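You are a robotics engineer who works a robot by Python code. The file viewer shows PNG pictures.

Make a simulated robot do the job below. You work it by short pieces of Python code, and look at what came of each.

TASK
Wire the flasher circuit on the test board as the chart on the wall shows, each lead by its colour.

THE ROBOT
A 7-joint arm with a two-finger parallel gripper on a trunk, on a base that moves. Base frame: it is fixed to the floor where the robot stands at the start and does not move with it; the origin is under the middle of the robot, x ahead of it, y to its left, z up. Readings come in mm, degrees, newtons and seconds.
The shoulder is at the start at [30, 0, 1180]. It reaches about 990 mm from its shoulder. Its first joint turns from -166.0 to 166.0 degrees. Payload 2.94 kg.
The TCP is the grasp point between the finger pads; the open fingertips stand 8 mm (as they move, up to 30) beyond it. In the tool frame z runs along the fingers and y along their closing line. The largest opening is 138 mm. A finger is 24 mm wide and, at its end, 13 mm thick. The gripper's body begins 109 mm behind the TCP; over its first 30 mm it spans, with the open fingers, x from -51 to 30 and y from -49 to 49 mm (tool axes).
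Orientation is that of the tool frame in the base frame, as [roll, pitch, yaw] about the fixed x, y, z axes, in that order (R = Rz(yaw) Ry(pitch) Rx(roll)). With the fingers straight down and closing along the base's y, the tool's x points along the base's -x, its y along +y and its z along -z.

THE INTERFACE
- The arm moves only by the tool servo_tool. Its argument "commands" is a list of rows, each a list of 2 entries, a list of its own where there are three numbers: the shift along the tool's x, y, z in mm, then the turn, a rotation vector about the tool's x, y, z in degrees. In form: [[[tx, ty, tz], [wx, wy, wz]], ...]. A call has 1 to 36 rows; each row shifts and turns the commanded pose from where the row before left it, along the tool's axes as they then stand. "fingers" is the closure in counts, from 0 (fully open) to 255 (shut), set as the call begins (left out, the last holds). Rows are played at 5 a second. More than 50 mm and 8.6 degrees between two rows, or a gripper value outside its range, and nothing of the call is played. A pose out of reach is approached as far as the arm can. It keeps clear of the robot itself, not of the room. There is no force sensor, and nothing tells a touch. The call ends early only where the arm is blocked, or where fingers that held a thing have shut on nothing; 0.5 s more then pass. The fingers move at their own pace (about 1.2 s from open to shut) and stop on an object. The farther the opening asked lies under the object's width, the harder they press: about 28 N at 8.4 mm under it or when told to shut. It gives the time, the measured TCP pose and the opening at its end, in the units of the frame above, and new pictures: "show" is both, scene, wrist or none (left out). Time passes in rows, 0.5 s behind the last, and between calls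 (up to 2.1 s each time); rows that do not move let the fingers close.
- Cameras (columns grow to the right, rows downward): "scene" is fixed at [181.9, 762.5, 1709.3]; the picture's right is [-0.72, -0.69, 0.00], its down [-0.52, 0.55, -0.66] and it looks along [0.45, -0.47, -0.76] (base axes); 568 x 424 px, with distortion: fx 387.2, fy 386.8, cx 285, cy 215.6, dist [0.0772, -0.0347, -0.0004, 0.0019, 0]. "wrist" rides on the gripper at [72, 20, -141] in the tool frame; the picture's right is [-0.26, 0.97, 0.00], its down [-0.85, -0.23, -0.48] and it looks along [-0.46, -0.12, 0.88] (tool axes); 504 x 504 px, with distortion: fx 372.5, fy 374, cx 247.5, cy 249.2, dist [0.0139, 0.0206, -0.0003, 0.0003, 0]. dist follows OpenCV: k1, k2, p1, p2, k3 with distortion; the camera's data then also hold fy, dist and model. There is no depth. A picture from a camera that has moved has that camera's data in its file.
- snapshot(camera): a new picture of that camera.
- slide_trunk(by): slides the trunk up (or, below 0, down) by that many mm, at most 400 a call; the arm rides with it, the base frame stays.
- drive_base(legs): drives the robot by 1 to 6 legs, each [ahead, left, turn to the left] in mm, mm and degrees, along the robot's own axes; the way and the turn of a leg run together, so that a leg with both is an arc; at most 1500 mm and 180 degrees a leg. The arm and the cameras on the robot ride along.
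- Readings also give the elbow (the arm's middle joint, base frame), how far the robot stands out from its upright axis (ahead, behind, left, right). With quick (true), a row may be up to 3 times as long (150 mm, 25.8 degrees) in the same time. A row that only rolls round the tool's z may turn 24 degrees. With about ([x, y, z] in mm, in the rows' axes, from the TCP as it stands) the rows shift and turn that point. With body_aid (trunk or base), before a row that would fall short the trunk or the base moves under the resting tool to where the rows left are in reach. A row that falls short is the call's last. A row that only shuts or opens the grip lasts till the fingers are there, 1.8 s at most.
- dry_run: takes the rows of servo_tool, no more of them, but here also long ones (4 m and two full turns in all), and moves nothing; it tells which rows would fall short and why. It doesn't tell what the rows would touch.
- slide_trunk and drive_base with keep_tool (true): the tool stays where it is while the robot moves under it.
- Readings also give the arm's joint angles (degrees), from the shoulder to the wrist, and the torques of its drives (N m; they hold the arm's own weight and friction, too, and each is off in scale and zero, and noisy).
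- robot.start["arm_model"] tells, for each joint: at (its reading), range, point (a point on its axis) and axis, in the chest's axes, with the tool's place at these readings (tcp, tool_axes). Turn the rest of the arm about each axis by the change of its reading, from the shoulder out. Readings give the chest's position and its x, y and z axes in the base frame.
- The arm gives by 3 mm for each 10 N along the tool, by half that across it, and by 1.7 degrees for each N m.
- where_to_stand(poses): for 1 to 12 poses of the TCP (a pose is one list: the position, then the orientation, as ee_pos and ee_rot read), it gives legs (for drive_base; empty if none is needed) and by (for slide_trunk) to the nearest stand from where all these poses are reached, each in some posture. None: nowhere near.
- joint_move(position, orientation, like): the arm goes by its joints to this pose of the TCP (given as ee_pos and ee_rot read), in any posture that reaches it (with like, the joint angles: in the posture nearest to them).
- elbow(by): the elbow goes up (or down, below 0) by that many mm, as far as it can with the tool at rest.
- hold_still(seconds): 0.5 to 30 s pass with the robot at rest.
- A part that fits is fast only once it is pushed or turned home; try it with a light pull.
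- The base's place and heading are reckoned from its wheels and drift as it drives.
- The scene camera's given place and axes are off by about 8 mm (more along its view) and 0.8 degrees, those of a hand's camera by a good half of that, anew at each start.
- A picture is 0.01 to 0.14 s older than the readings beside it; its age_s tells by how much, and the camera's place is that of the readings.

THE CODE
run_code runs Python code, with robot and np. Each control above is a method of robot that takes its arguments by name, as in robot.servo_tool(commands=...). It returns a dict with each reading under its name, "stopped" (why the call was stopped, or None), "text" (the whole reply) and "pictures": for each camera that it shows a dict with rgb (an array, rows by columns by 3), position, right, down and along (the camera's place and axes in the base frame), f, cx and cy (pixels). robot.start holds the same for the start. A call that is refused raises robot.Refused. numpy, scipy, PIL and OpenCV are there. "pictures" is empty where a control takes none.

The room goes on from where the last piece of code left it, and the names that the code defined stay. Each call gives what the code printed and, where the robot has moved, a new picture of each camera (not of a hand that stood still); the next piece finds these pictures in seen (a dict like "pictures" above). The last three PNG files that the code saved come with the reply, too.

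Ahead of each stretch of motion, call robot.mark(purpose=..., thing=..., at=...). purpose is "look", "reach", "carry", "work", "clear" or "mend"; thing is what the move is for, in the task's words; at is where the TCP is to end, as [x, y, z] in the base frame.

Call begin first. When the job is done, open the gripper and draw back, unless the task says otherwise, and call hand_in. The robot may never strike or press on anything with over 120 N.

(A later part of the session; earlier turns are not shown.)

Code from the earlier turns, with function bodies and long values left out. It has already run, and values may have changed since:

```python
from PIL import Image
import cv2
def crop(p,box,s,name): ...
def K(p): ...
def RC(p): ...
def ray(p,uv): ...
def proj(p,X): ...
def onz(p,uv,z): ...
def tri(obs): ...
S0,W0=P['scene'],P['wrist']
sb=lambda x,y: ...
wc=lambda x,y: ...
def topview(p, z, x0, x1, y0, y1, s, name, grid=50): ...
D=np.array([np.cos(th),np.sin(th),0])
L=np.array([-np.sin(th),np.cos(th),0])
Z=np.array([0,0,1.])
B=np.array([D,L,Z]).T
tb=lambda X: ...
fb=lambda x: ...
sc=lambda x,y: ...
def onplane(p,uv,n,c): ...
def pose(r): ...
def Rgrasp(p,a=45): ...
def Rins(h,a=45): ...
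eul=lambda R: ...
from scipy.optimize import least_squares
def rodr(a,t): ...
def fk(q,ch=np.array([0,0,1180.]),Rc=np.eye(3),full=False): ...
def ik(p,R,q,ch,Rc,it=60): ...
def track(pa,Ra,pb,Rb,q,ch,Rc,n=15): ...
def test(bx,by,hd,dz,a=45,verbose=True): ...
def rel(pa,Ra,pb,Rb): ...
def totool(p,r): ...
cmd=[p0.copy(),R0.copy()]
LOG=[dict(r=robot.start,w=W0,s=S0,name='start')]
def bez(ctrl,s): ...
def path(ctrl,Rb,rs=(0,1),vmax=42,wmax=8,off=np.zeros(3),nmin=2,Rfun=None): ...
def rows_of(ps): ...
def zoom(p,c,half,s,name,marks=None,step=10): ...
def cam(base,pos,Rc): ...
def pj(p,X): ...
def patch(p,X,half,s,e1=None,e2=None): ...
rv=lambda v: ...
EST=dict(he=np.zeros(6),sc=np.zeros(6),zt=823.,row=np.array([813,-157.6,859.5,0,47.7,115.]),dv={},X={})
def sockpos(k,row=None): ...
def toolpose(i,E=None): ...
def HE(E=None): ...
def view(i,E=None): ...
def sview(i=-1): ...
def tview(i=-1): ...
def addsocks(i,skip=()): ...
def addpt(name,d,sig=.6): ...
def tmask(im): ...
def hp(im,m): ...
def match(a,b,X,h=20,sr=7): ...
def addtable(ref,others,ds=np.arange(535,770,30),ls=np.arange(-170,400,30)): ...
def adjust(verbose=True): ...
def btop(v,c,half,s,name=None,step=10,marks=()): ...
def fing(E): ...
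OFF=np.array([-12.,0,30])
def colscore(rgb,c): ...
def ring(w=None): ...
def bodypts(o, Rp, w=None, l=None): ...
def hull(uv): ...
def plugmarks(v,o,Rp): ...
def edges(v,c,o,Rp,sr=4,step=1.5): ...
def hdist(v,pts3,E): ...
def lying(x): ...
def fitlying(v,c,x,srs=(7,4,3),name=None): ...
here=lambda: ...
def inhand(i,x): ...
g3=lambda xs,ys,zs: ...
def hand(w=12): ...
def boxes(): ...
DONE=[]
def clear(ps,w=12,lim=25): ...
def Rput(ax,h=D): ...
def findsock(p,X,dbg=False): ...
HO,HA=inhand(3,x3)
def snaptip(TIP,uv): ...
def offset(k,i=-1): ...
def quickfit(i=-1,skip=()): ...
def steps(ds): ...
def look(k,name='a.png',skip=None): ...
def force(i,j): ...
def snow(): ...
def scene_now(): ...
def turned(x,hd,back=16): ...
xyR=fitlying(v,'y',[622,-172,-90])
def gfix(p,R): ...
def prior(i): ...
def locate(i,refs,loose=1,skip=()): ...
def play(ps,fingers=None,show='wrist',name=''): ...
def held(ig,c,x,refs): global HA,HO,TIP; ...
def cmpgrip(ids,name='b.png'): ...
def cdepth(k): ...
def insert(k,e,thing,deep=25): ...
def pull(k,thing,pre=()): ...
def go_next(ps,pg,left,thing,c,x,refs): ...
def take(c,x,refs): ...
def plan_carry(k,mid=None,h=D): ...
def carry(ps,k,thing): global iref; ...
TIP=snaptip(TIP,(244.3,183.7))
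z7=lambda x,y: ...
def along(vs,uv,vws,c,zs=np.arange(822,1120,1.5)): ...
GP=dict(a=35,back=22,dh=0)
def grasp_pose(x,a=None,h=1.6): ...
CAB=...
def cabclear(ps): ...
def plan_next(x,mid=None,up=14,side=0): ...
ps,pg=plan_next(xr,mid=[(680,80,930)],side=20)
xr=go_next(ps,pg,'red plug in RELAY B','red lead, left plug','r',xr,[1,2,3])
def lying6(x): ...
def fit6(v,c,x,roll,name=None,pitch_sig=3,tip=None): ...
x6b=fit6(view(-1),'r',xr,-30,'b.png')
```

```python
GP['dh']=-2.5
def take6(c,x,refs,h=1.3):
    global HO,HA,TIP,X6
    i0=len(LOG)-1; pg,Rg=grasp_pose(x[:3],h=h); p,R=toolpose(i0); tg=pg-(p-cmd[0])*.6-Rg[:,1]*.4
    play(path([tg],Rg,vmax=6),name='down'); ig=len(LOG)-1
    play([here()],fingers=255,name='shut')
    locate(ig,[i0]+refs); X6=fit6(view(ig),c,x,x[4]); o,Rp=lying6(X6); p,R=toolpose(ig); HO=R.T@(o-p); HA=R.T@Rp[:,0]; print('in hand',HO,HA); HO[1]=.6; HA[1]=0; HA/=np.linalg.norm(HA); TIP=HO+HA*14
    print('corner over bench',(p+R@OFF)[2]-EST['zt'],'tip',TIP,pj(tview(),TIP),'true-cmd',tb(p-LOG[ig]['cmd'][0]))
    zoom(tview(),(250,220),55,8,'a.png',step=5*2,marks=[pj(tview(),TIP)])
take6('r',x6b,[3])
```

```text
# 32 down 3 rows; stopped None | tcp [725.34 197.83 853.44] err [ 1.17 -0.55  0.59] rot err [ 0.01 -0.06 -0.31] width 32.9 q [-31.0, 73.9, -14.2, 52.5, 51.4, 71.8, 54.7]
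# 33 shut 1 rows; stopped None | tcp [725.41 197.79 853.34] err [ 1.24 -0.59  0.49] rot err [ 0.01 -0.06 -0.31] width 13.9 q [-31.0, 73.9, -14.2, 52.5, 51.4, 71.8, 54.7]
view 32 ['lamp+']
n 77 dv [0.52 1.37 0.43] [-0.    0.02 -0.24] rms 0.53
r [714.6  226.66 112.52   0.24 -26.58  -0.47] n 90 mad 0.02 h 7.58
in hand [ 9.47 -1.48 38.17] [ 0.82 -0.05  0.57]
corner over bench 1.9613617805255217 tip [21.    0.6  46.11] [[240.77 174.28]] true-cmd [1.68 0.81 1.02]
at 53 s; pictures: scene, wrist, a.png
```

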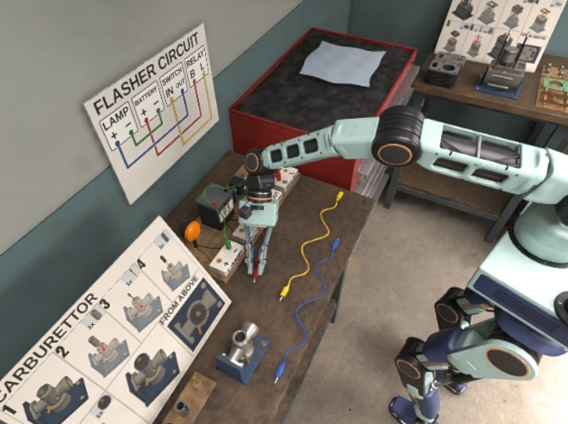

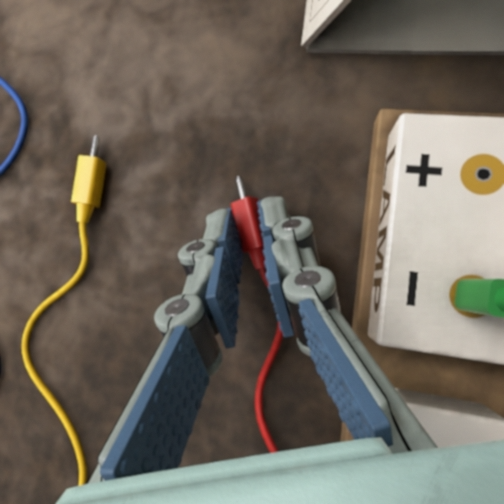

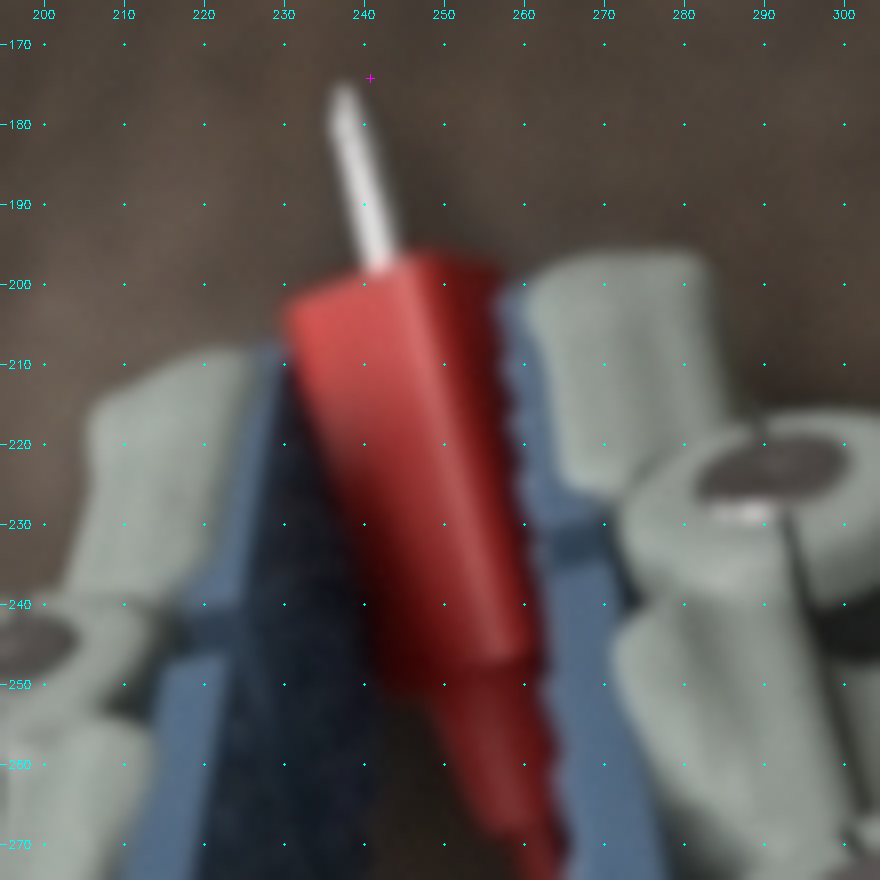

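```python
TIP=snaptip(TIP,(237.5,175)); 
ps=plan_carry('bat+',mid=[(700,170,905)]); cabclear(ps)
for p,R in ps[::2]: print(tb(p+R@TIP),tb(R[:,2]))
e=carry(ps[:-1],'bat+','red plug to BATTERY +')
```

```text
near: {('tips', 'bench'): (9.7, 0.5), ('tips', 'blocks'): (20.1, 18.0), ('fing', 'blocks'): (19.1, 0.5), ('fing', 'plug lamp-'): (34.1, 0.5), ('tips', 'plug bat-'): (23.2, 18.0), ('fing', 'plug bat-'): (32.2, 18.0)} of 18
every row is in reach
green {'body': (21, 1), 'wrist': (24, 1)}
[708.03 237.57 844.93] [-0.2   0.54 -0.82]
[708.27 226.6  872.29] [-0.09  0.41 -0.91]
[711.25 209.11 888.25] [ 0.04  0.27 -0.96]
[718.69 188.22 896.61] [ 0.2   0.16 -0.97]
[731.48 166.91 899.16] [ 0.37  0.07 -0.93]
[749.66 147.8  896.99] [ 0.54  0.01 -0.84]
[772.41 133.13 890.54] [ 0.7  -0.02 -0.72]
[798.09 124.77 879.57] [ 0.82 -0.   -0.57]
[815.18 123.41 865.93] [ 0.82 -0.   -0.57]
# 34 red plug to BATTERY + 17 rows; stopped None | tcp [790.71 120.59 910.3 ] err [ 1.42 -3.97  0.93] rot err [ 0.02 -0.09 -0.26] width 13.9 q [-54.3, 54.8, -21.6, 105.5, 19.2, -29.1, 11.8]
view 34 ['IN', 'lamp+']
dv [0.46 0.96 0.03] [-0.   -0.01  0.05] res px [ 0.04  0.01  0.   -0.01]
tip - hole (d,l,z) [ 1.95 -3.1   7.01] axis [ 0.  0. -1.]
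true-cmd [ 1.95 -3.1   1.01] torques [-1.3, -19.24, -4.72, -4.81, 0.29, -1.62, -0.02]
at 57 s; pictures: scene, wrist, a.png, b.png
```

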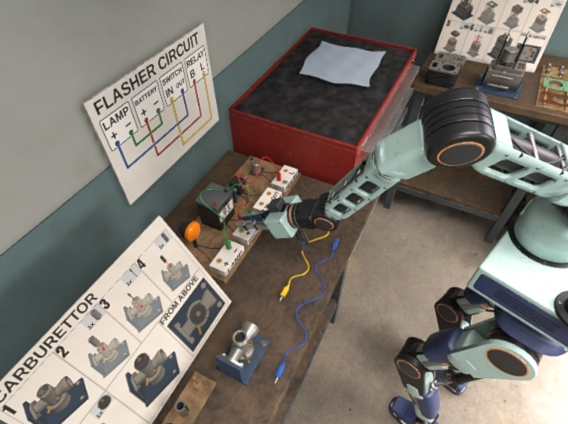

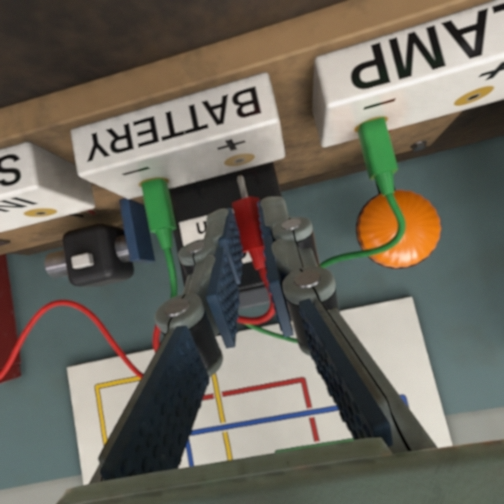

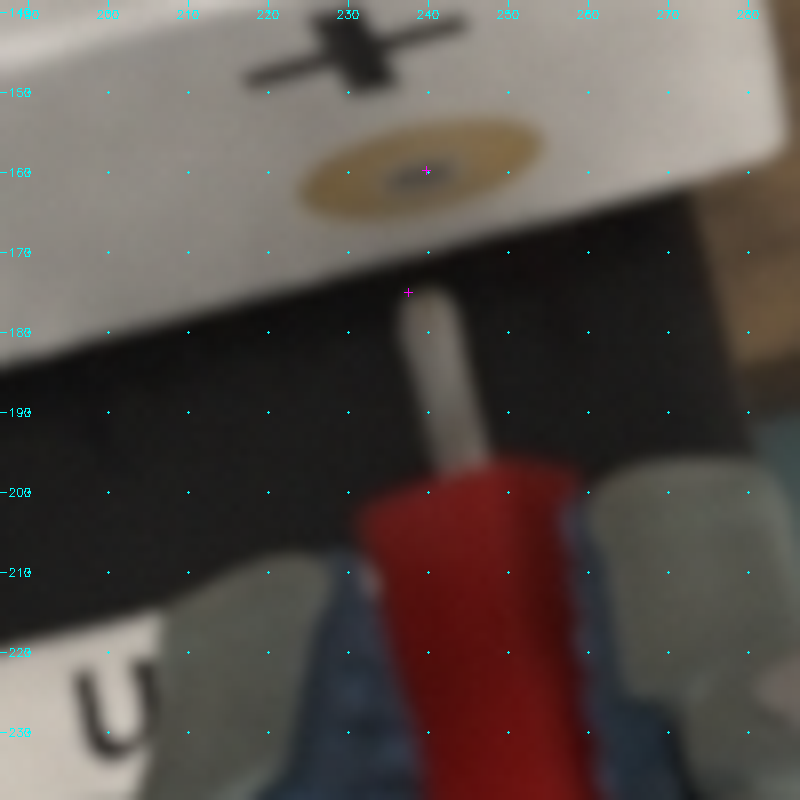

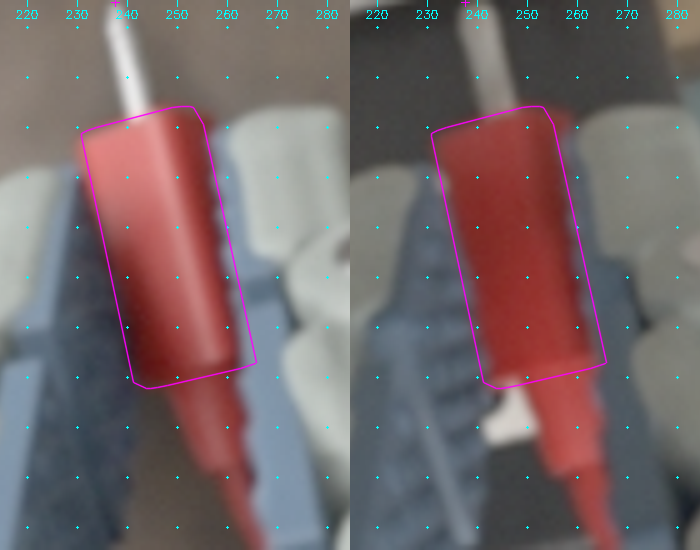

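```python
def findsock(p,X,dbg=False):
    X=np.array(X,float); uv=pj(p,X)[0]
    if (X-p['position'])@p['along']<50 or not(5<uv[0]<p['rgb'].shape[1]-5 and 5<uv[1]<p['rgb'].shape[0]-5): return None
    im,g=patch(p,X,12,4); f=im.astype(float); yel=((f[...,0]-f[...,2])/(f[...,0]+10)>.32)&(f[...,0]>70)&(f[...,1]>.6*f[...,0])&(np.hypot(*np.meshgrid(g,g))<12)
    if yel.sum()<800: return None
    ii,jj=np.nonzero(yel); X=X-D*g[ii].mean()-L*g[jj].mean()
    for it in range(4):
        an=np.linspace(0,2*np.pi,72,endpoint=False); rr=np.arange(4.5,11.5,.1)
        Q=X+(np.cos(an)[:,None,None]*D+np.sin(an)[:,None,None]*L)*rr[None,:,None]
        uv=pj(p,Q.reshape(-1,3)).astype('f'); pr=cv2.remap(p['rgb'].astype('f'),uv[:,0].reshape(72,-1),uv[:,1].reshape(72,-1),cv2.INTER_LINEAR)
        E=[]
        for a,v in zip(an,pr):
            b=v[:,2]; j0=np.argmin(b[:25]); j1=45+np.argmax(b[45:]); lo,hi=b[j0],b[j1]
            if hi-lo<30 or v[j1,2]<.78*v[j1,0] or v[j1,0]<v[j1,2]-8 or v[j0,0]-v[j0,2]<32 or v[j0,1]<.6*v[j0,0]: continue
            j=j0+np.argmax(b[j0:]>(lo+hi)/2); r_=rr[j]-.1*(b[j]-(lo+hi)/2)/(b[j]-b[j-1]+1e-9); E.append([r_*np.cos(a),r_*np.sin(a)])
        if len(E)<(15 if it<2 else 38): return None
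        E=np.array(E); s=least_squares(lambda x:np.r_[np.linalg.norm(E-x[:2],axis=1)-x[2],x[2]-7.9],[0,0,8.],loss='cauchy',f_scale=.2); X=X+D*s.x[0]+L*s.x[1]
    if dbg: print('  n',len(E),'r',round(s.x[2],2),'mad',round(np.median(abs(s.fun)),3))
    if np.median(abs(s.fun))>.35 or not 7<s.x[2]<9: return None
    return pj(p,X)[0]
TIP=snaptip(TIP,(239.5,174.3)); print(TIP); e=look('bat+')
tg=sockpos('bat+')+fb([-.6,.8,3])-cmd[1]@TIP
play(path([tg],cmd[1],vmax=6),name='over bat+'); e=look('bat+'); iref=len(LOG)-1
```

```text
[21.17 -0.05 46.08]
view 34 ['IN', 'bat+', 'lamp+']
dv [ 0.52  1.22 -0.01] [-0.04 -0.02 -0.06] res px [-0.05  0.09  0.2  -0.12 -0.07  0.03]
tip - hole (d,l,z) [ 2.09 -1.81  6.85] axis [ 0. -0. -1.]
true-cmd [ 2.01 -2.92  0.97] torques [-1.3, -19.24, -4.72, -4.81, 0.29, -1.62, -0.02]
# 35 over bat+ 2 rows; stopped None | tcp [790.63 121.8  906.73] err [ 2.02 -2.45  0.25] rot err [ 0.07 -0.01 -0.18] width 13.9 q [-54.4, 55.3, -21.5, 105.4, 19.4, -29.3, 11.9]
view 35 ['IN', 'bat+', 'lamp+']
dv [ 0.05  0.88 -0.14] [-0.08 -0.02 -0.1 ] res px [-0.11  0.1   0.3  -0.13 -0.09  0.01]
tip - hole (d,l,z) [ 1.48 -0.91  3.11] axis [ 0. -0. -1.]
true-cmd [ 2.08 -1.71  0.11] torques [-0.57, -19.22, -4.28, -4.57, 0.17, -1.72, 0.03]
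at 58 s; pictures: scene, wrist, a.png
```

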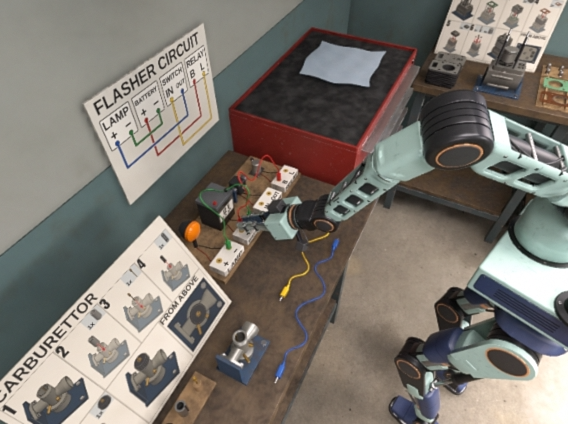

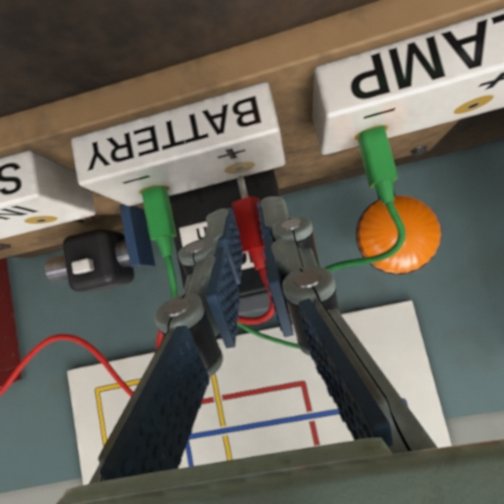

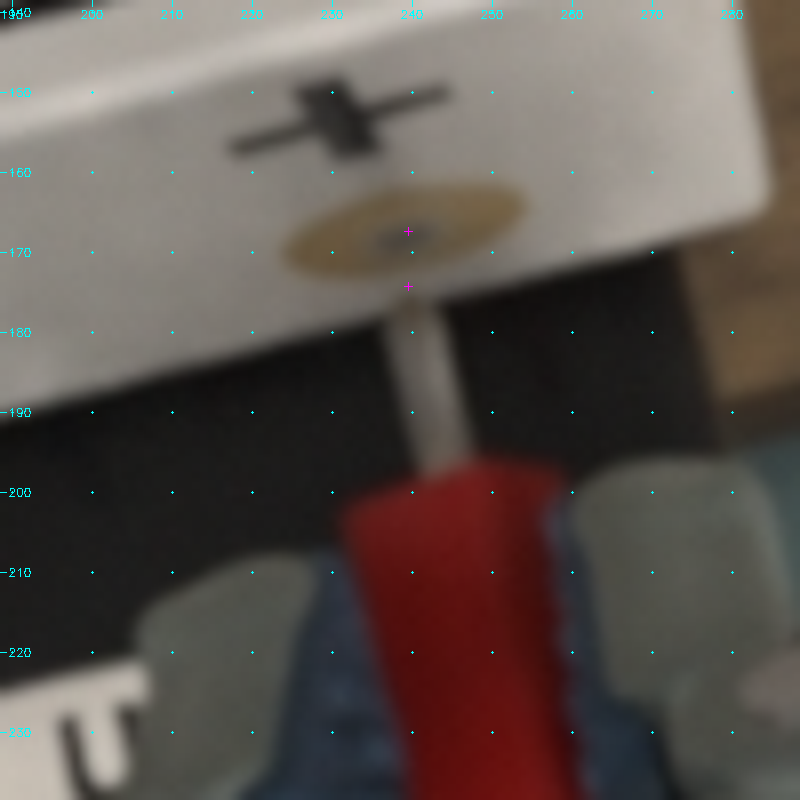

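```python
e=insert('bat+',np.array([1.4,-.7,0]),'red plug into BATTERY +',deep=27)
if e[2]<-13.6: e=pull('bat+','red plug in BATTERY +')
cmpgrip([iref,-2,-1])
```

```text
# 36 start in 3 rows; stopped None | tcp [788.05 122.77 899.93] err [ 0.84 -2.18  2.44] rot err [ 0.05 -0.35 -0.31] width 13.9 q [-54.6, 56.3, -21.3, 105.4, 20.0, -30.5, 12.0]
view 36 ['IN', 'lamp+']
dv [-0.02  0.7  -0.58] [-0.03  0.    0.04] res px [ 0.02  0.    0.   -0.03]
tip - hole (d,l,z) [-0.93 -0.09 -3.98] axis [ 0.01  0.   -1.  ]
true-cmd [ 1.07 -1.59  2.02] torques [-1.96, -17.4, -3.75, -3.68, 0.12, -1.08, -0.03]
force on tool (d,l,z) [ 1.2  -0.34  1.68]
# 37 press 5 rows; stopped None | tcp [788.79 122.41 888.49] err [ 1.58 -2.54 12.01] rot err [ 0.05 -1.91 -0.51] width 13.9 q [-54.7, 59.0, -21.1, 104.4, 21.1, -33.2, 12.3]
view 37 ['IN', 'lamp+']
dv [-0.27  0.83 -0.24] [-0.07 -0.01  0.05] res px [ 0.02  0.03  0.02 -0.05]
tip - hole (d,l,z) [  0.74  -0.44 -14.34] axis [ 0.03 -0.   -1.  ]
true-cmd [ 2.74 -1.94 12.66] torques [-2.88, -6.91, 1.83, 0.16, -0.61, 2.93, 0.12]
force on tool (d,l,z) [-3.23 -2.9  21.32]
# 38 pull 3 rows; stopped None | tcp [788.07 122.26 888.99] err [ 0.86 -2.69 -2.99] rot err [-0.06  0.22 -0.33] width 13.7 q [-54.2, 57.3, -20.9, 104.8, 20.1, -30.4, 11.9]
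view 38 ['IN', 'lamp+']
dv [0.11 1.   0.21] [-0.07 -0.02  0.06] res px [ 0.03  0.05  0.01 -0.04]
tip - hole (d,l,z) [ -1.2   -0.41 -14.38] axis [-0. -0. -1.]
true-cmd [ 0.8  -1.91 -2.88] torques [-2.9, -22.4, -4.08, -5.12, 0.21, -2.42, -0.01]
force on tool (d,l,z) [ 6.04 -1.05 -7.52]
at 62 s; pictures: scene, wrist, a.png, b.png
```

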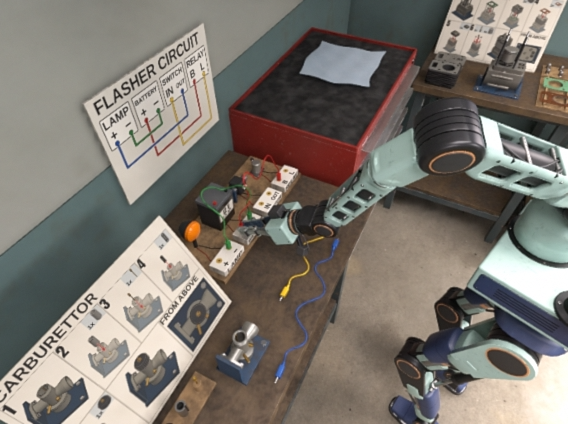

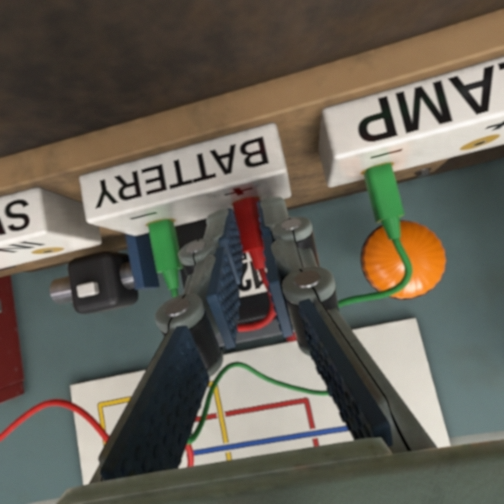

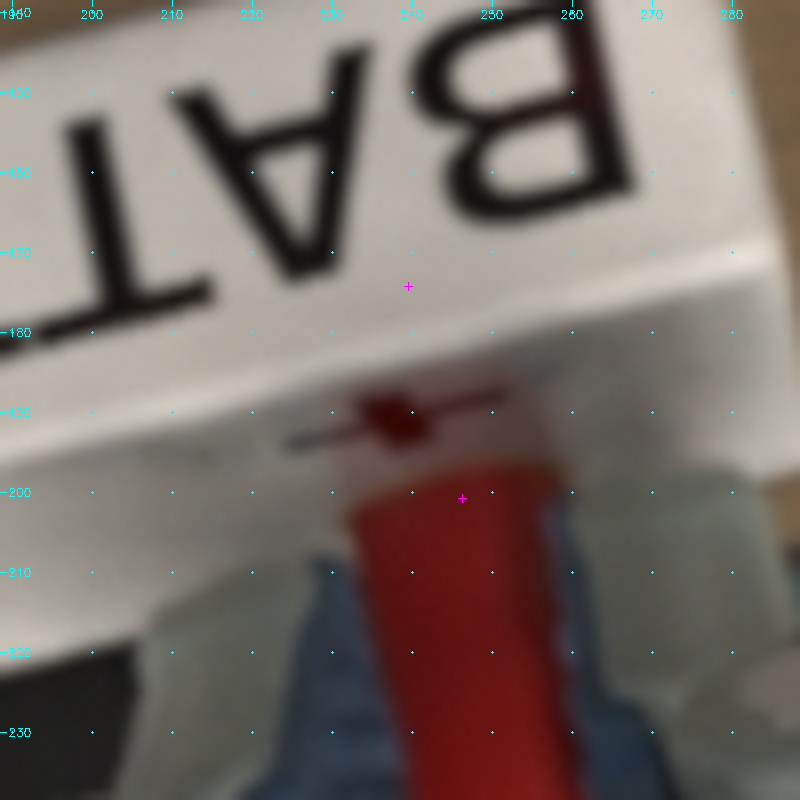

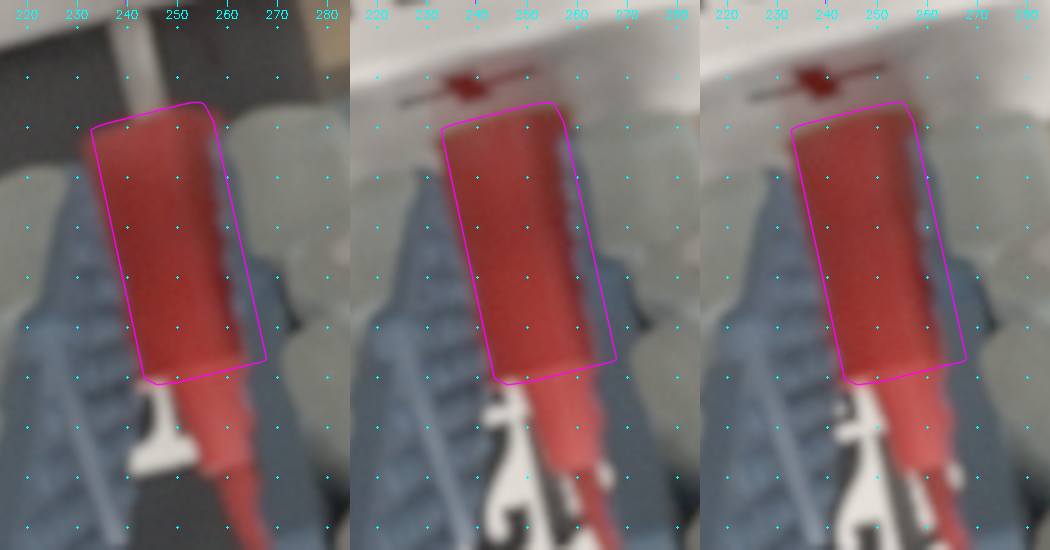

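```python
ob=[(13,(319,20)),(13,(320,115)),(14,(313,10)),(14,(313,80)),(12,(140,10)),(12,(208,143)),(23,(315,25))]
def f(x): 
    o=[]
    for i,uv in ob:
        a,d=ray(view(i),uv); n=np.cross(d,Z); n/=np.linalg.norm(n); o.append((fb([x[0],x[1],0])-a)@n)
    return o
s=least_squares(f,[615,-235]); print('chest edge',s.x,s.fun, 'top',tb(onplane(view('S'),sc(785,322),L,s.x[1])),tb(onplane(view(0),(106,421),L,s.x[1])),tb(onplane(view(29),(0,450),L,s.x[1])))
def boxl(lo,hi):
    c=g3(*zip(lo,hi)); return [c[[a,b]] for a in range(8) for b in range(a) if (c[a]!=c[b]).sum()==1]
ims=[]
for i,rgb in((0,S0['rgb']),(2,LOG[2]['s']['rgb']),(5,LOG[5]['s']['rgb']),(38,seen['scene']['rgb'])):
    v=view('S'); v['rgb']=rgb; p,R=toolpose(i)
    m=[pj(v,p+l@R.T) for l in boxl([-51,-75,-190],[30,50,-109])]
    ims.append(zoom(v,pj(v,p-R[:,2]*150)[0],50,5,None,marks=m))
Image.fromarray(np.vstack([np.hstack(ims[:2]),np.hstack(ims[2:])])).save('a.png')
```

```text
chest edge [ 611.52 -233.24] [ 0.54 -0.41 -0.51  0.29 -0.65  0.51  0.22] top [ 614.36 -233.24  975.88] [ 609.81 -233.24  971.1 ] [ 789.67 -233.24  953.25]
at 62 s; pictures: a.png
```

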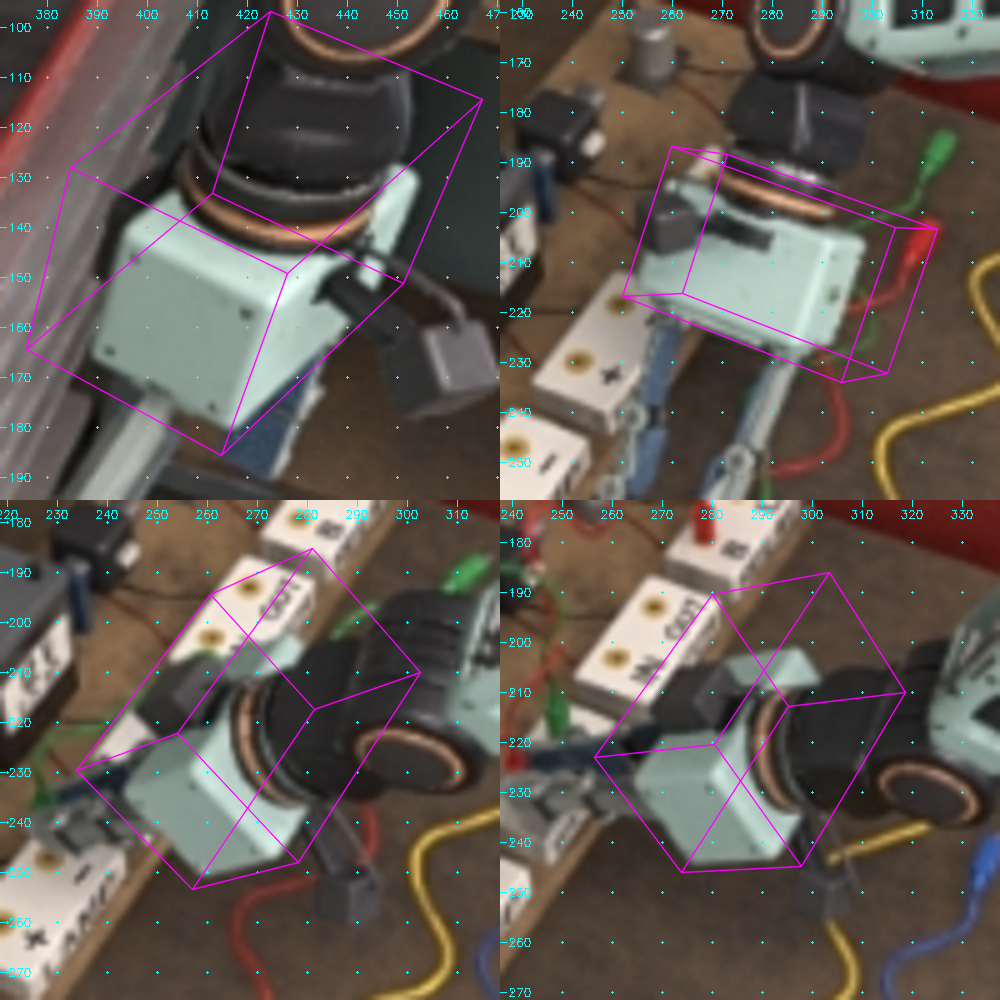

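```python
DONE.append('bat+'); GP.update(a=45,back=19.5,dh=0)
xy=fitlying(view(24),'y',xyR); print(fitlying(scene_now(),'y',xy,srs=(2,)) if False else '')
ps,pg=plan_next(xy)
xy=go_next(ps,pg,'red plug in BATTERY +','yellow lead, right plug','y',xy,[12,24])
x6=fit6(view(-1),'y',xy,0,'a.png')
```

```text
y [ 622.62 -175.06  -89.77    1.81] n 73 mad 0.07

near: {('tips', 'blocks'): (10.1, 0.5), ('tips', 'plug bat-'): (12.9, 0.5), ('tips', 'plug bat+'): (8.1, 0.5), ('tips', 'bench'): (1.6, 21.0)} of 21
green {}
every row is in reach
# 39 open 1 rows; stopped None | tcp [788.38 125.04 890.11] err [1.18 0.09 0.13] rot err [ 0.15 -0.19 -0.32] width 33.0 q [-54.3, 57.5, -20.8, 104.6, 20.3, -30.9, 12.0]
# 40 to yellow lead, right plug 20 rows; stopped None | tcp [ 622.31 -141.55  858.55] err [-0.18  1.28 -0.2 ] rot err [-0.17 -0.11 -0.24] width 33.0 q [-42.6, 59.2, -20.4, 96.9, -39.3, 44.5, -43.8]
view 40 []
n 34 dv [0.67 0.52 0.51] [ 0.06 -0.    0.06] rms 0.54
y [ 623.6  -173.67  -90.28    0.24] n 78 mad 0.01
to go [ 0.64 -0.35 -7.33] true-cmd [0.49 1.79 0.31]
y [ 623.62 -173.4   -89.88    0.22    0.53    2.64] n 78 mad 0.06 h 6.03
at 67 s; pictures: scene, wrist, a.png
```

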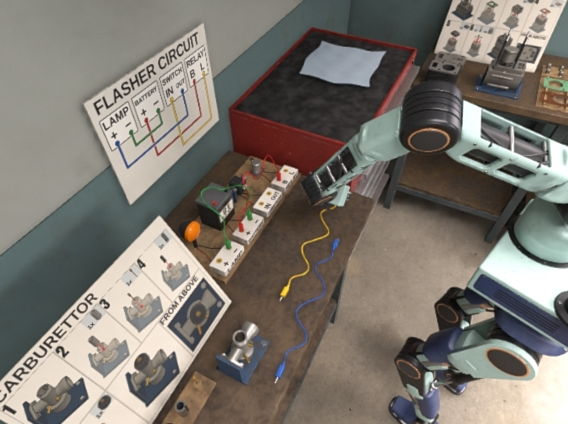

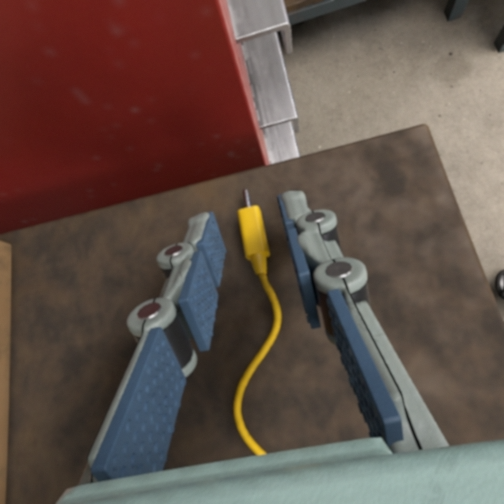

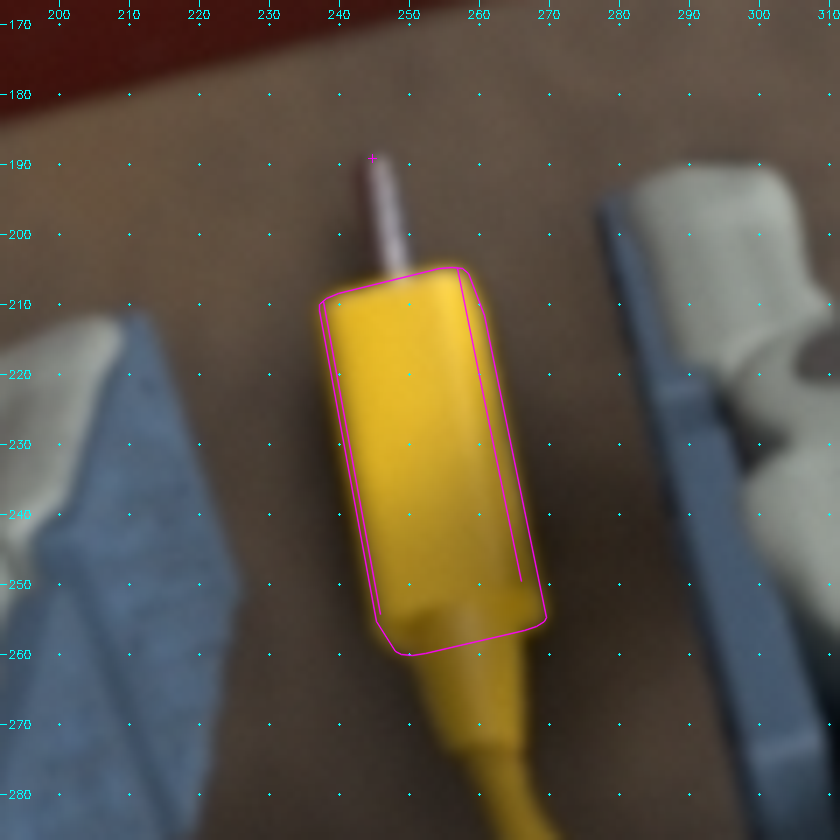

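```python
take('y',xy,[12]); zoom(scene_now(),(250,200),65,7,'c.png')
```

```text
# 41 down 3 rows; stopped None | tcp [ 624.32 -142.81  852.59] err [ 0.47 -0.29  1.02] rot err [-0.07 -0.19 -0.39] width 33.0 q [-42.2, 60.2, -20.2, 95.9, -38.9, 44.6, -43.5]
# 42 shut 1 rows; stopped None | tcp [ 623.81 -143.    852.48] err [-0.04 -0.48  0.91] rot err [-0.08 -0.14 -0.41] width 12.0 q [-42.2, 60.2, -20.2, 96.0, -38.9, 44.6, -43.5]
view 41 []
n 44 dv [-0.17  1.06  0.25] [0.06 0.06 0.13] rms 0.52
y [ 623.61 -173.75  -90.44    0.36] n 80 mad 0.14
face in tool [ 3.98  0.31 41.28] axis [ 0.71 -0.    0.71]
corner over bench 2.6848721527615 tip [13.88  0.   51.18] [[243.33 183.99]] true-cmd [0.3  0.77 1.27]
at 69 s; pictures: scene, wrist, a.png, c.png
```

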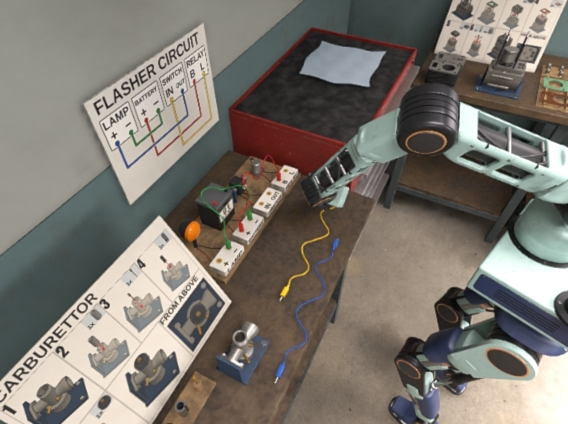

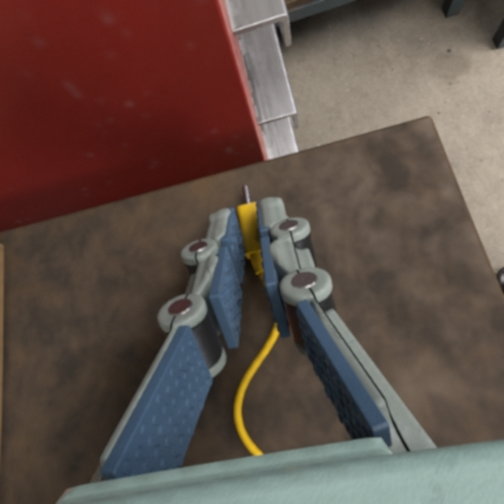

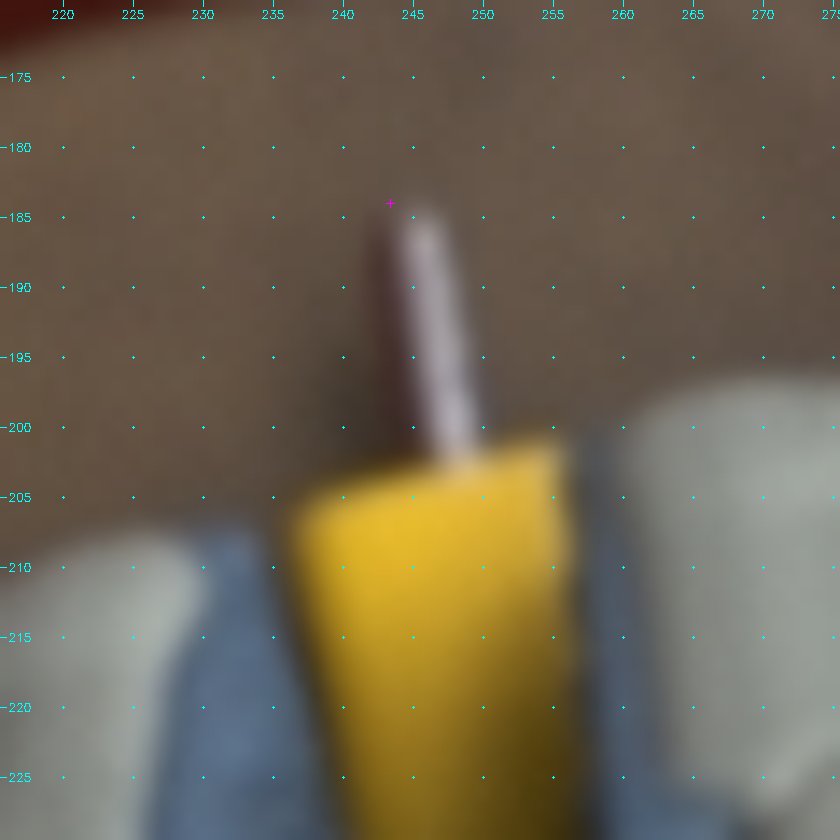

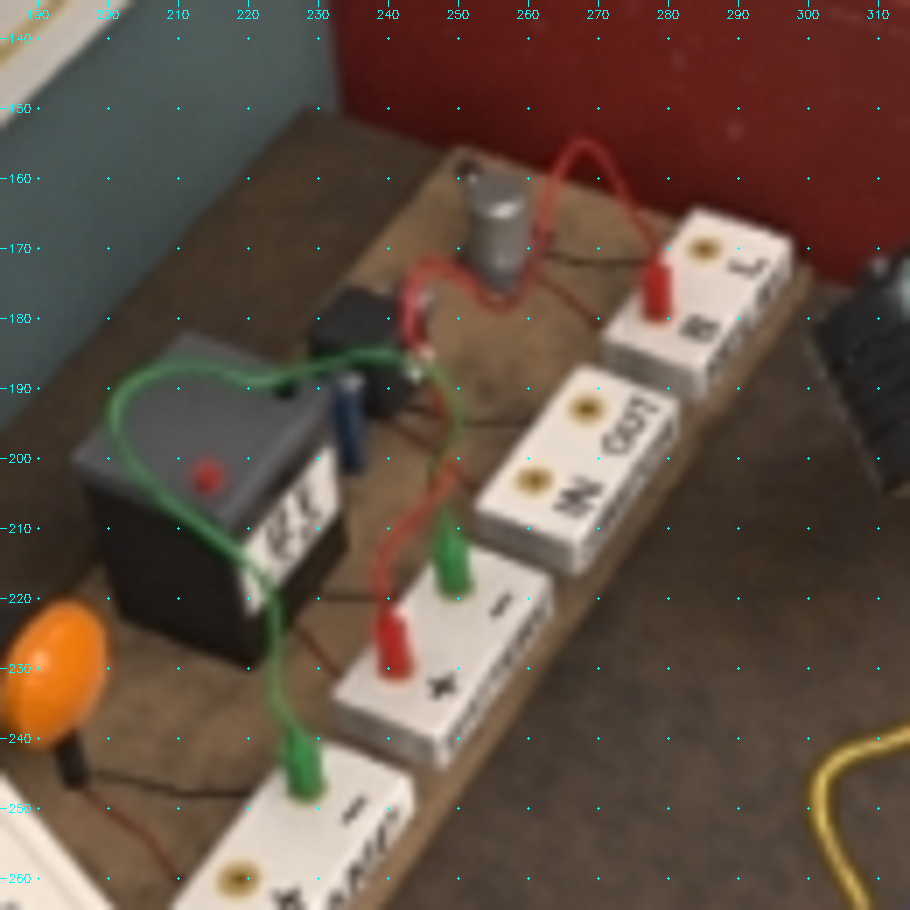

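```python
TIP=snaptip(TIP,(244.5,183.9))
ps=plan_carry('L',h=rv([0,0,-6])@D); e=carry(ps,'L','yellow plug to RELAY L')
```

```text
near: {('tips', 'bench'): (9.5, 0.5), ('fing', 'bench'): (35.0, 0.5), ('fing', 'chest'): (28.1, 17.0), ('tips', 'plug B'): (21.9, 20.0), ('body', 'chest'): (27.1, 16.5), ('tips', 'blocks'): (19.7, 20.0), ('fing', 'plug B'): (30.1, 20.0)} of 20
every row is in reach
# 43 yellow plug to RELAY L 20 rows; stopped None | tcp [ 787.53 -155.26  910.14] err [-0.75 -0.84  0.78] rot err [ 0.03 -0.12 -0.26] width 12.0 q [5.3, 48.7, 13.5, 104.9, 7.3, -17.7, -19.0]
view 43 ['L', 'OUT']
dv [-0.53  0.22 -1.01] [-0.03  0.01  0.02] res px [-0.   -0.02 -0.   -0.03]
tip - hole (d,l,z) [-1.21 -0.72  3.32] axis [ 0.  0. -1.]
true-cmd [-1.21 -0.72 -0.18] torques [-1.26, -18.91, 1.12, -5.72, -0.01, -1.3, -0.03]
at 73 s; pictures: scene, wrist, a.png, b.png
```

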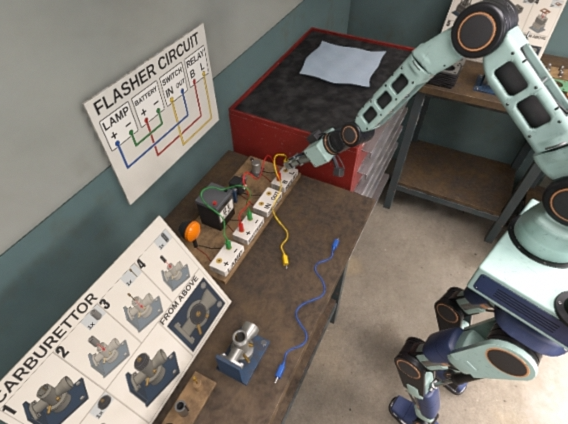

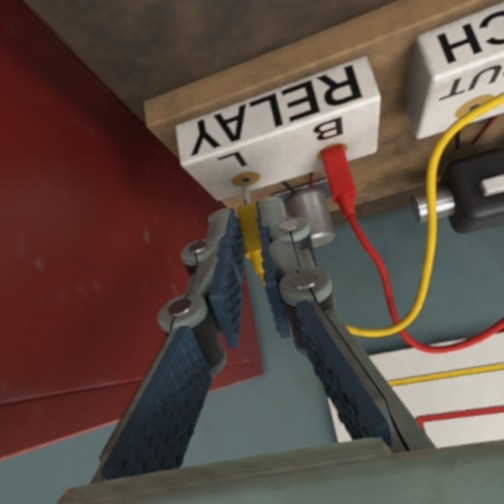

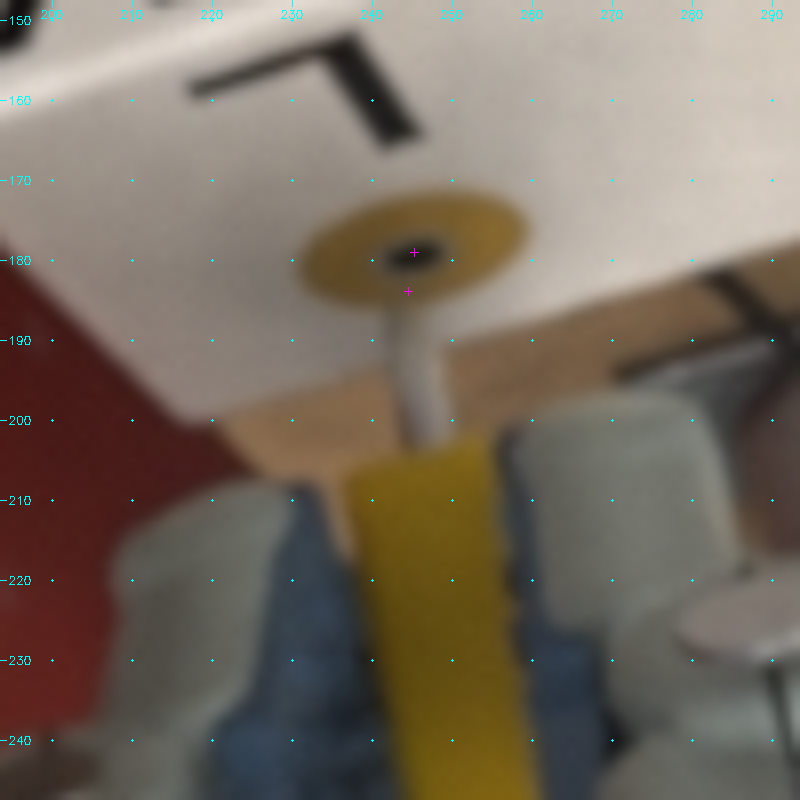

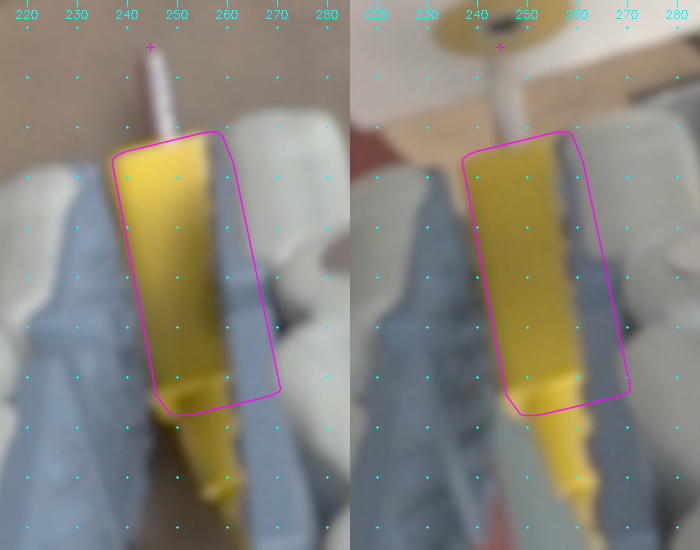

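```python
e=insert('L',np.array([-1.0,-.6,0]),'yellow plug into RELAY L',deep=27)
if e[2]<-13.6: e=pull('L','yellow plug in RELAY L')
vs=view('S'); vs['rgb']=robot.snapshot(camera='scene')['pictures']['scene']['rgb']
btop(vs,[690,80,EST['zt']+6],130,3,'b.png',step=20); zoom(vs,(265,210),70,7,'c.png')
```

```text
# 44 start in 3 rows; stopped None | tcp [ 788.67 -153.97  901.12] err [-0.62 -0.15  1.26] rot err [ 0.04 -0.13 -0.21] width 12.0 q [5.1, 50.0, 13.5, 104.4, 7.1, -18.5, -19.0]
view 44 ['OUT']
dv [0.06 0.2  0.29] [ 0.02  0.   -0.  ] res px [0.01 0.01]
tip - hole (d,l,z) [ 0.55  0.6  -4.38] axis [ 0.  0. -1.]
true-cmd [-0.45  0.    1.62] torques [-0.17, -18.21, 1.32, -4.53, -0.07, -1.13, 0.04]
force on tool (d,l,z) [ 1.86 -0.06 -0.52]
# 45 press 5 rows; stopped None | tcp [ 789.08 -154.31  891.27] err [-0.2  -0.49 12.41] rot err [-0.3  -1.7  -0.14] width 12.0 q [5.5, 52.2, 14.0, 104.2, 6.0, -21.8, -18.8]
view 45 []
tip - hole (d,l,z) [  2.15  -0.2  -13.77] axis [ 0.03 -0.01 -1.  ]
true-cmd [ 1.15 -0.8  13.23] torques [-0.46, -6.43, -0.47, 0.13, 0.32, 1.94, 0.05]
force on tool (d,l,z) [-3.68  0.39 19.29]
# 46 pull 3 rows; stopped None | tcp [ 788.83 -154.66  891.5 ] err [-0.45 -0.84 -2.85] rot err [ 0.08  0.11 -0.24] width 11.6 q [5.0, 51.0, 13.3, 104.1, 6.9, -19.0, -18.8]
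view 46 ['OUT']
dv [-0.38  0.8  -0.1 ] [0.   0.01 0.03] res px [ 0.03 -0.02]
tip - hole (d,l,z) [  0.07   0.53 -14.51] axis [-0.  0. -1.]
true-cmd [-0.93 -0.07 -3.01] torques [-1.01, -21.25, 1.43, -4.76, -0.03, -1.47, -0.06]
force on tool (d,l,z) [ 5.87 -0.68 -6.66]
at 77 s; pictures: scene, wrist, a.png, b.png, c.png
```

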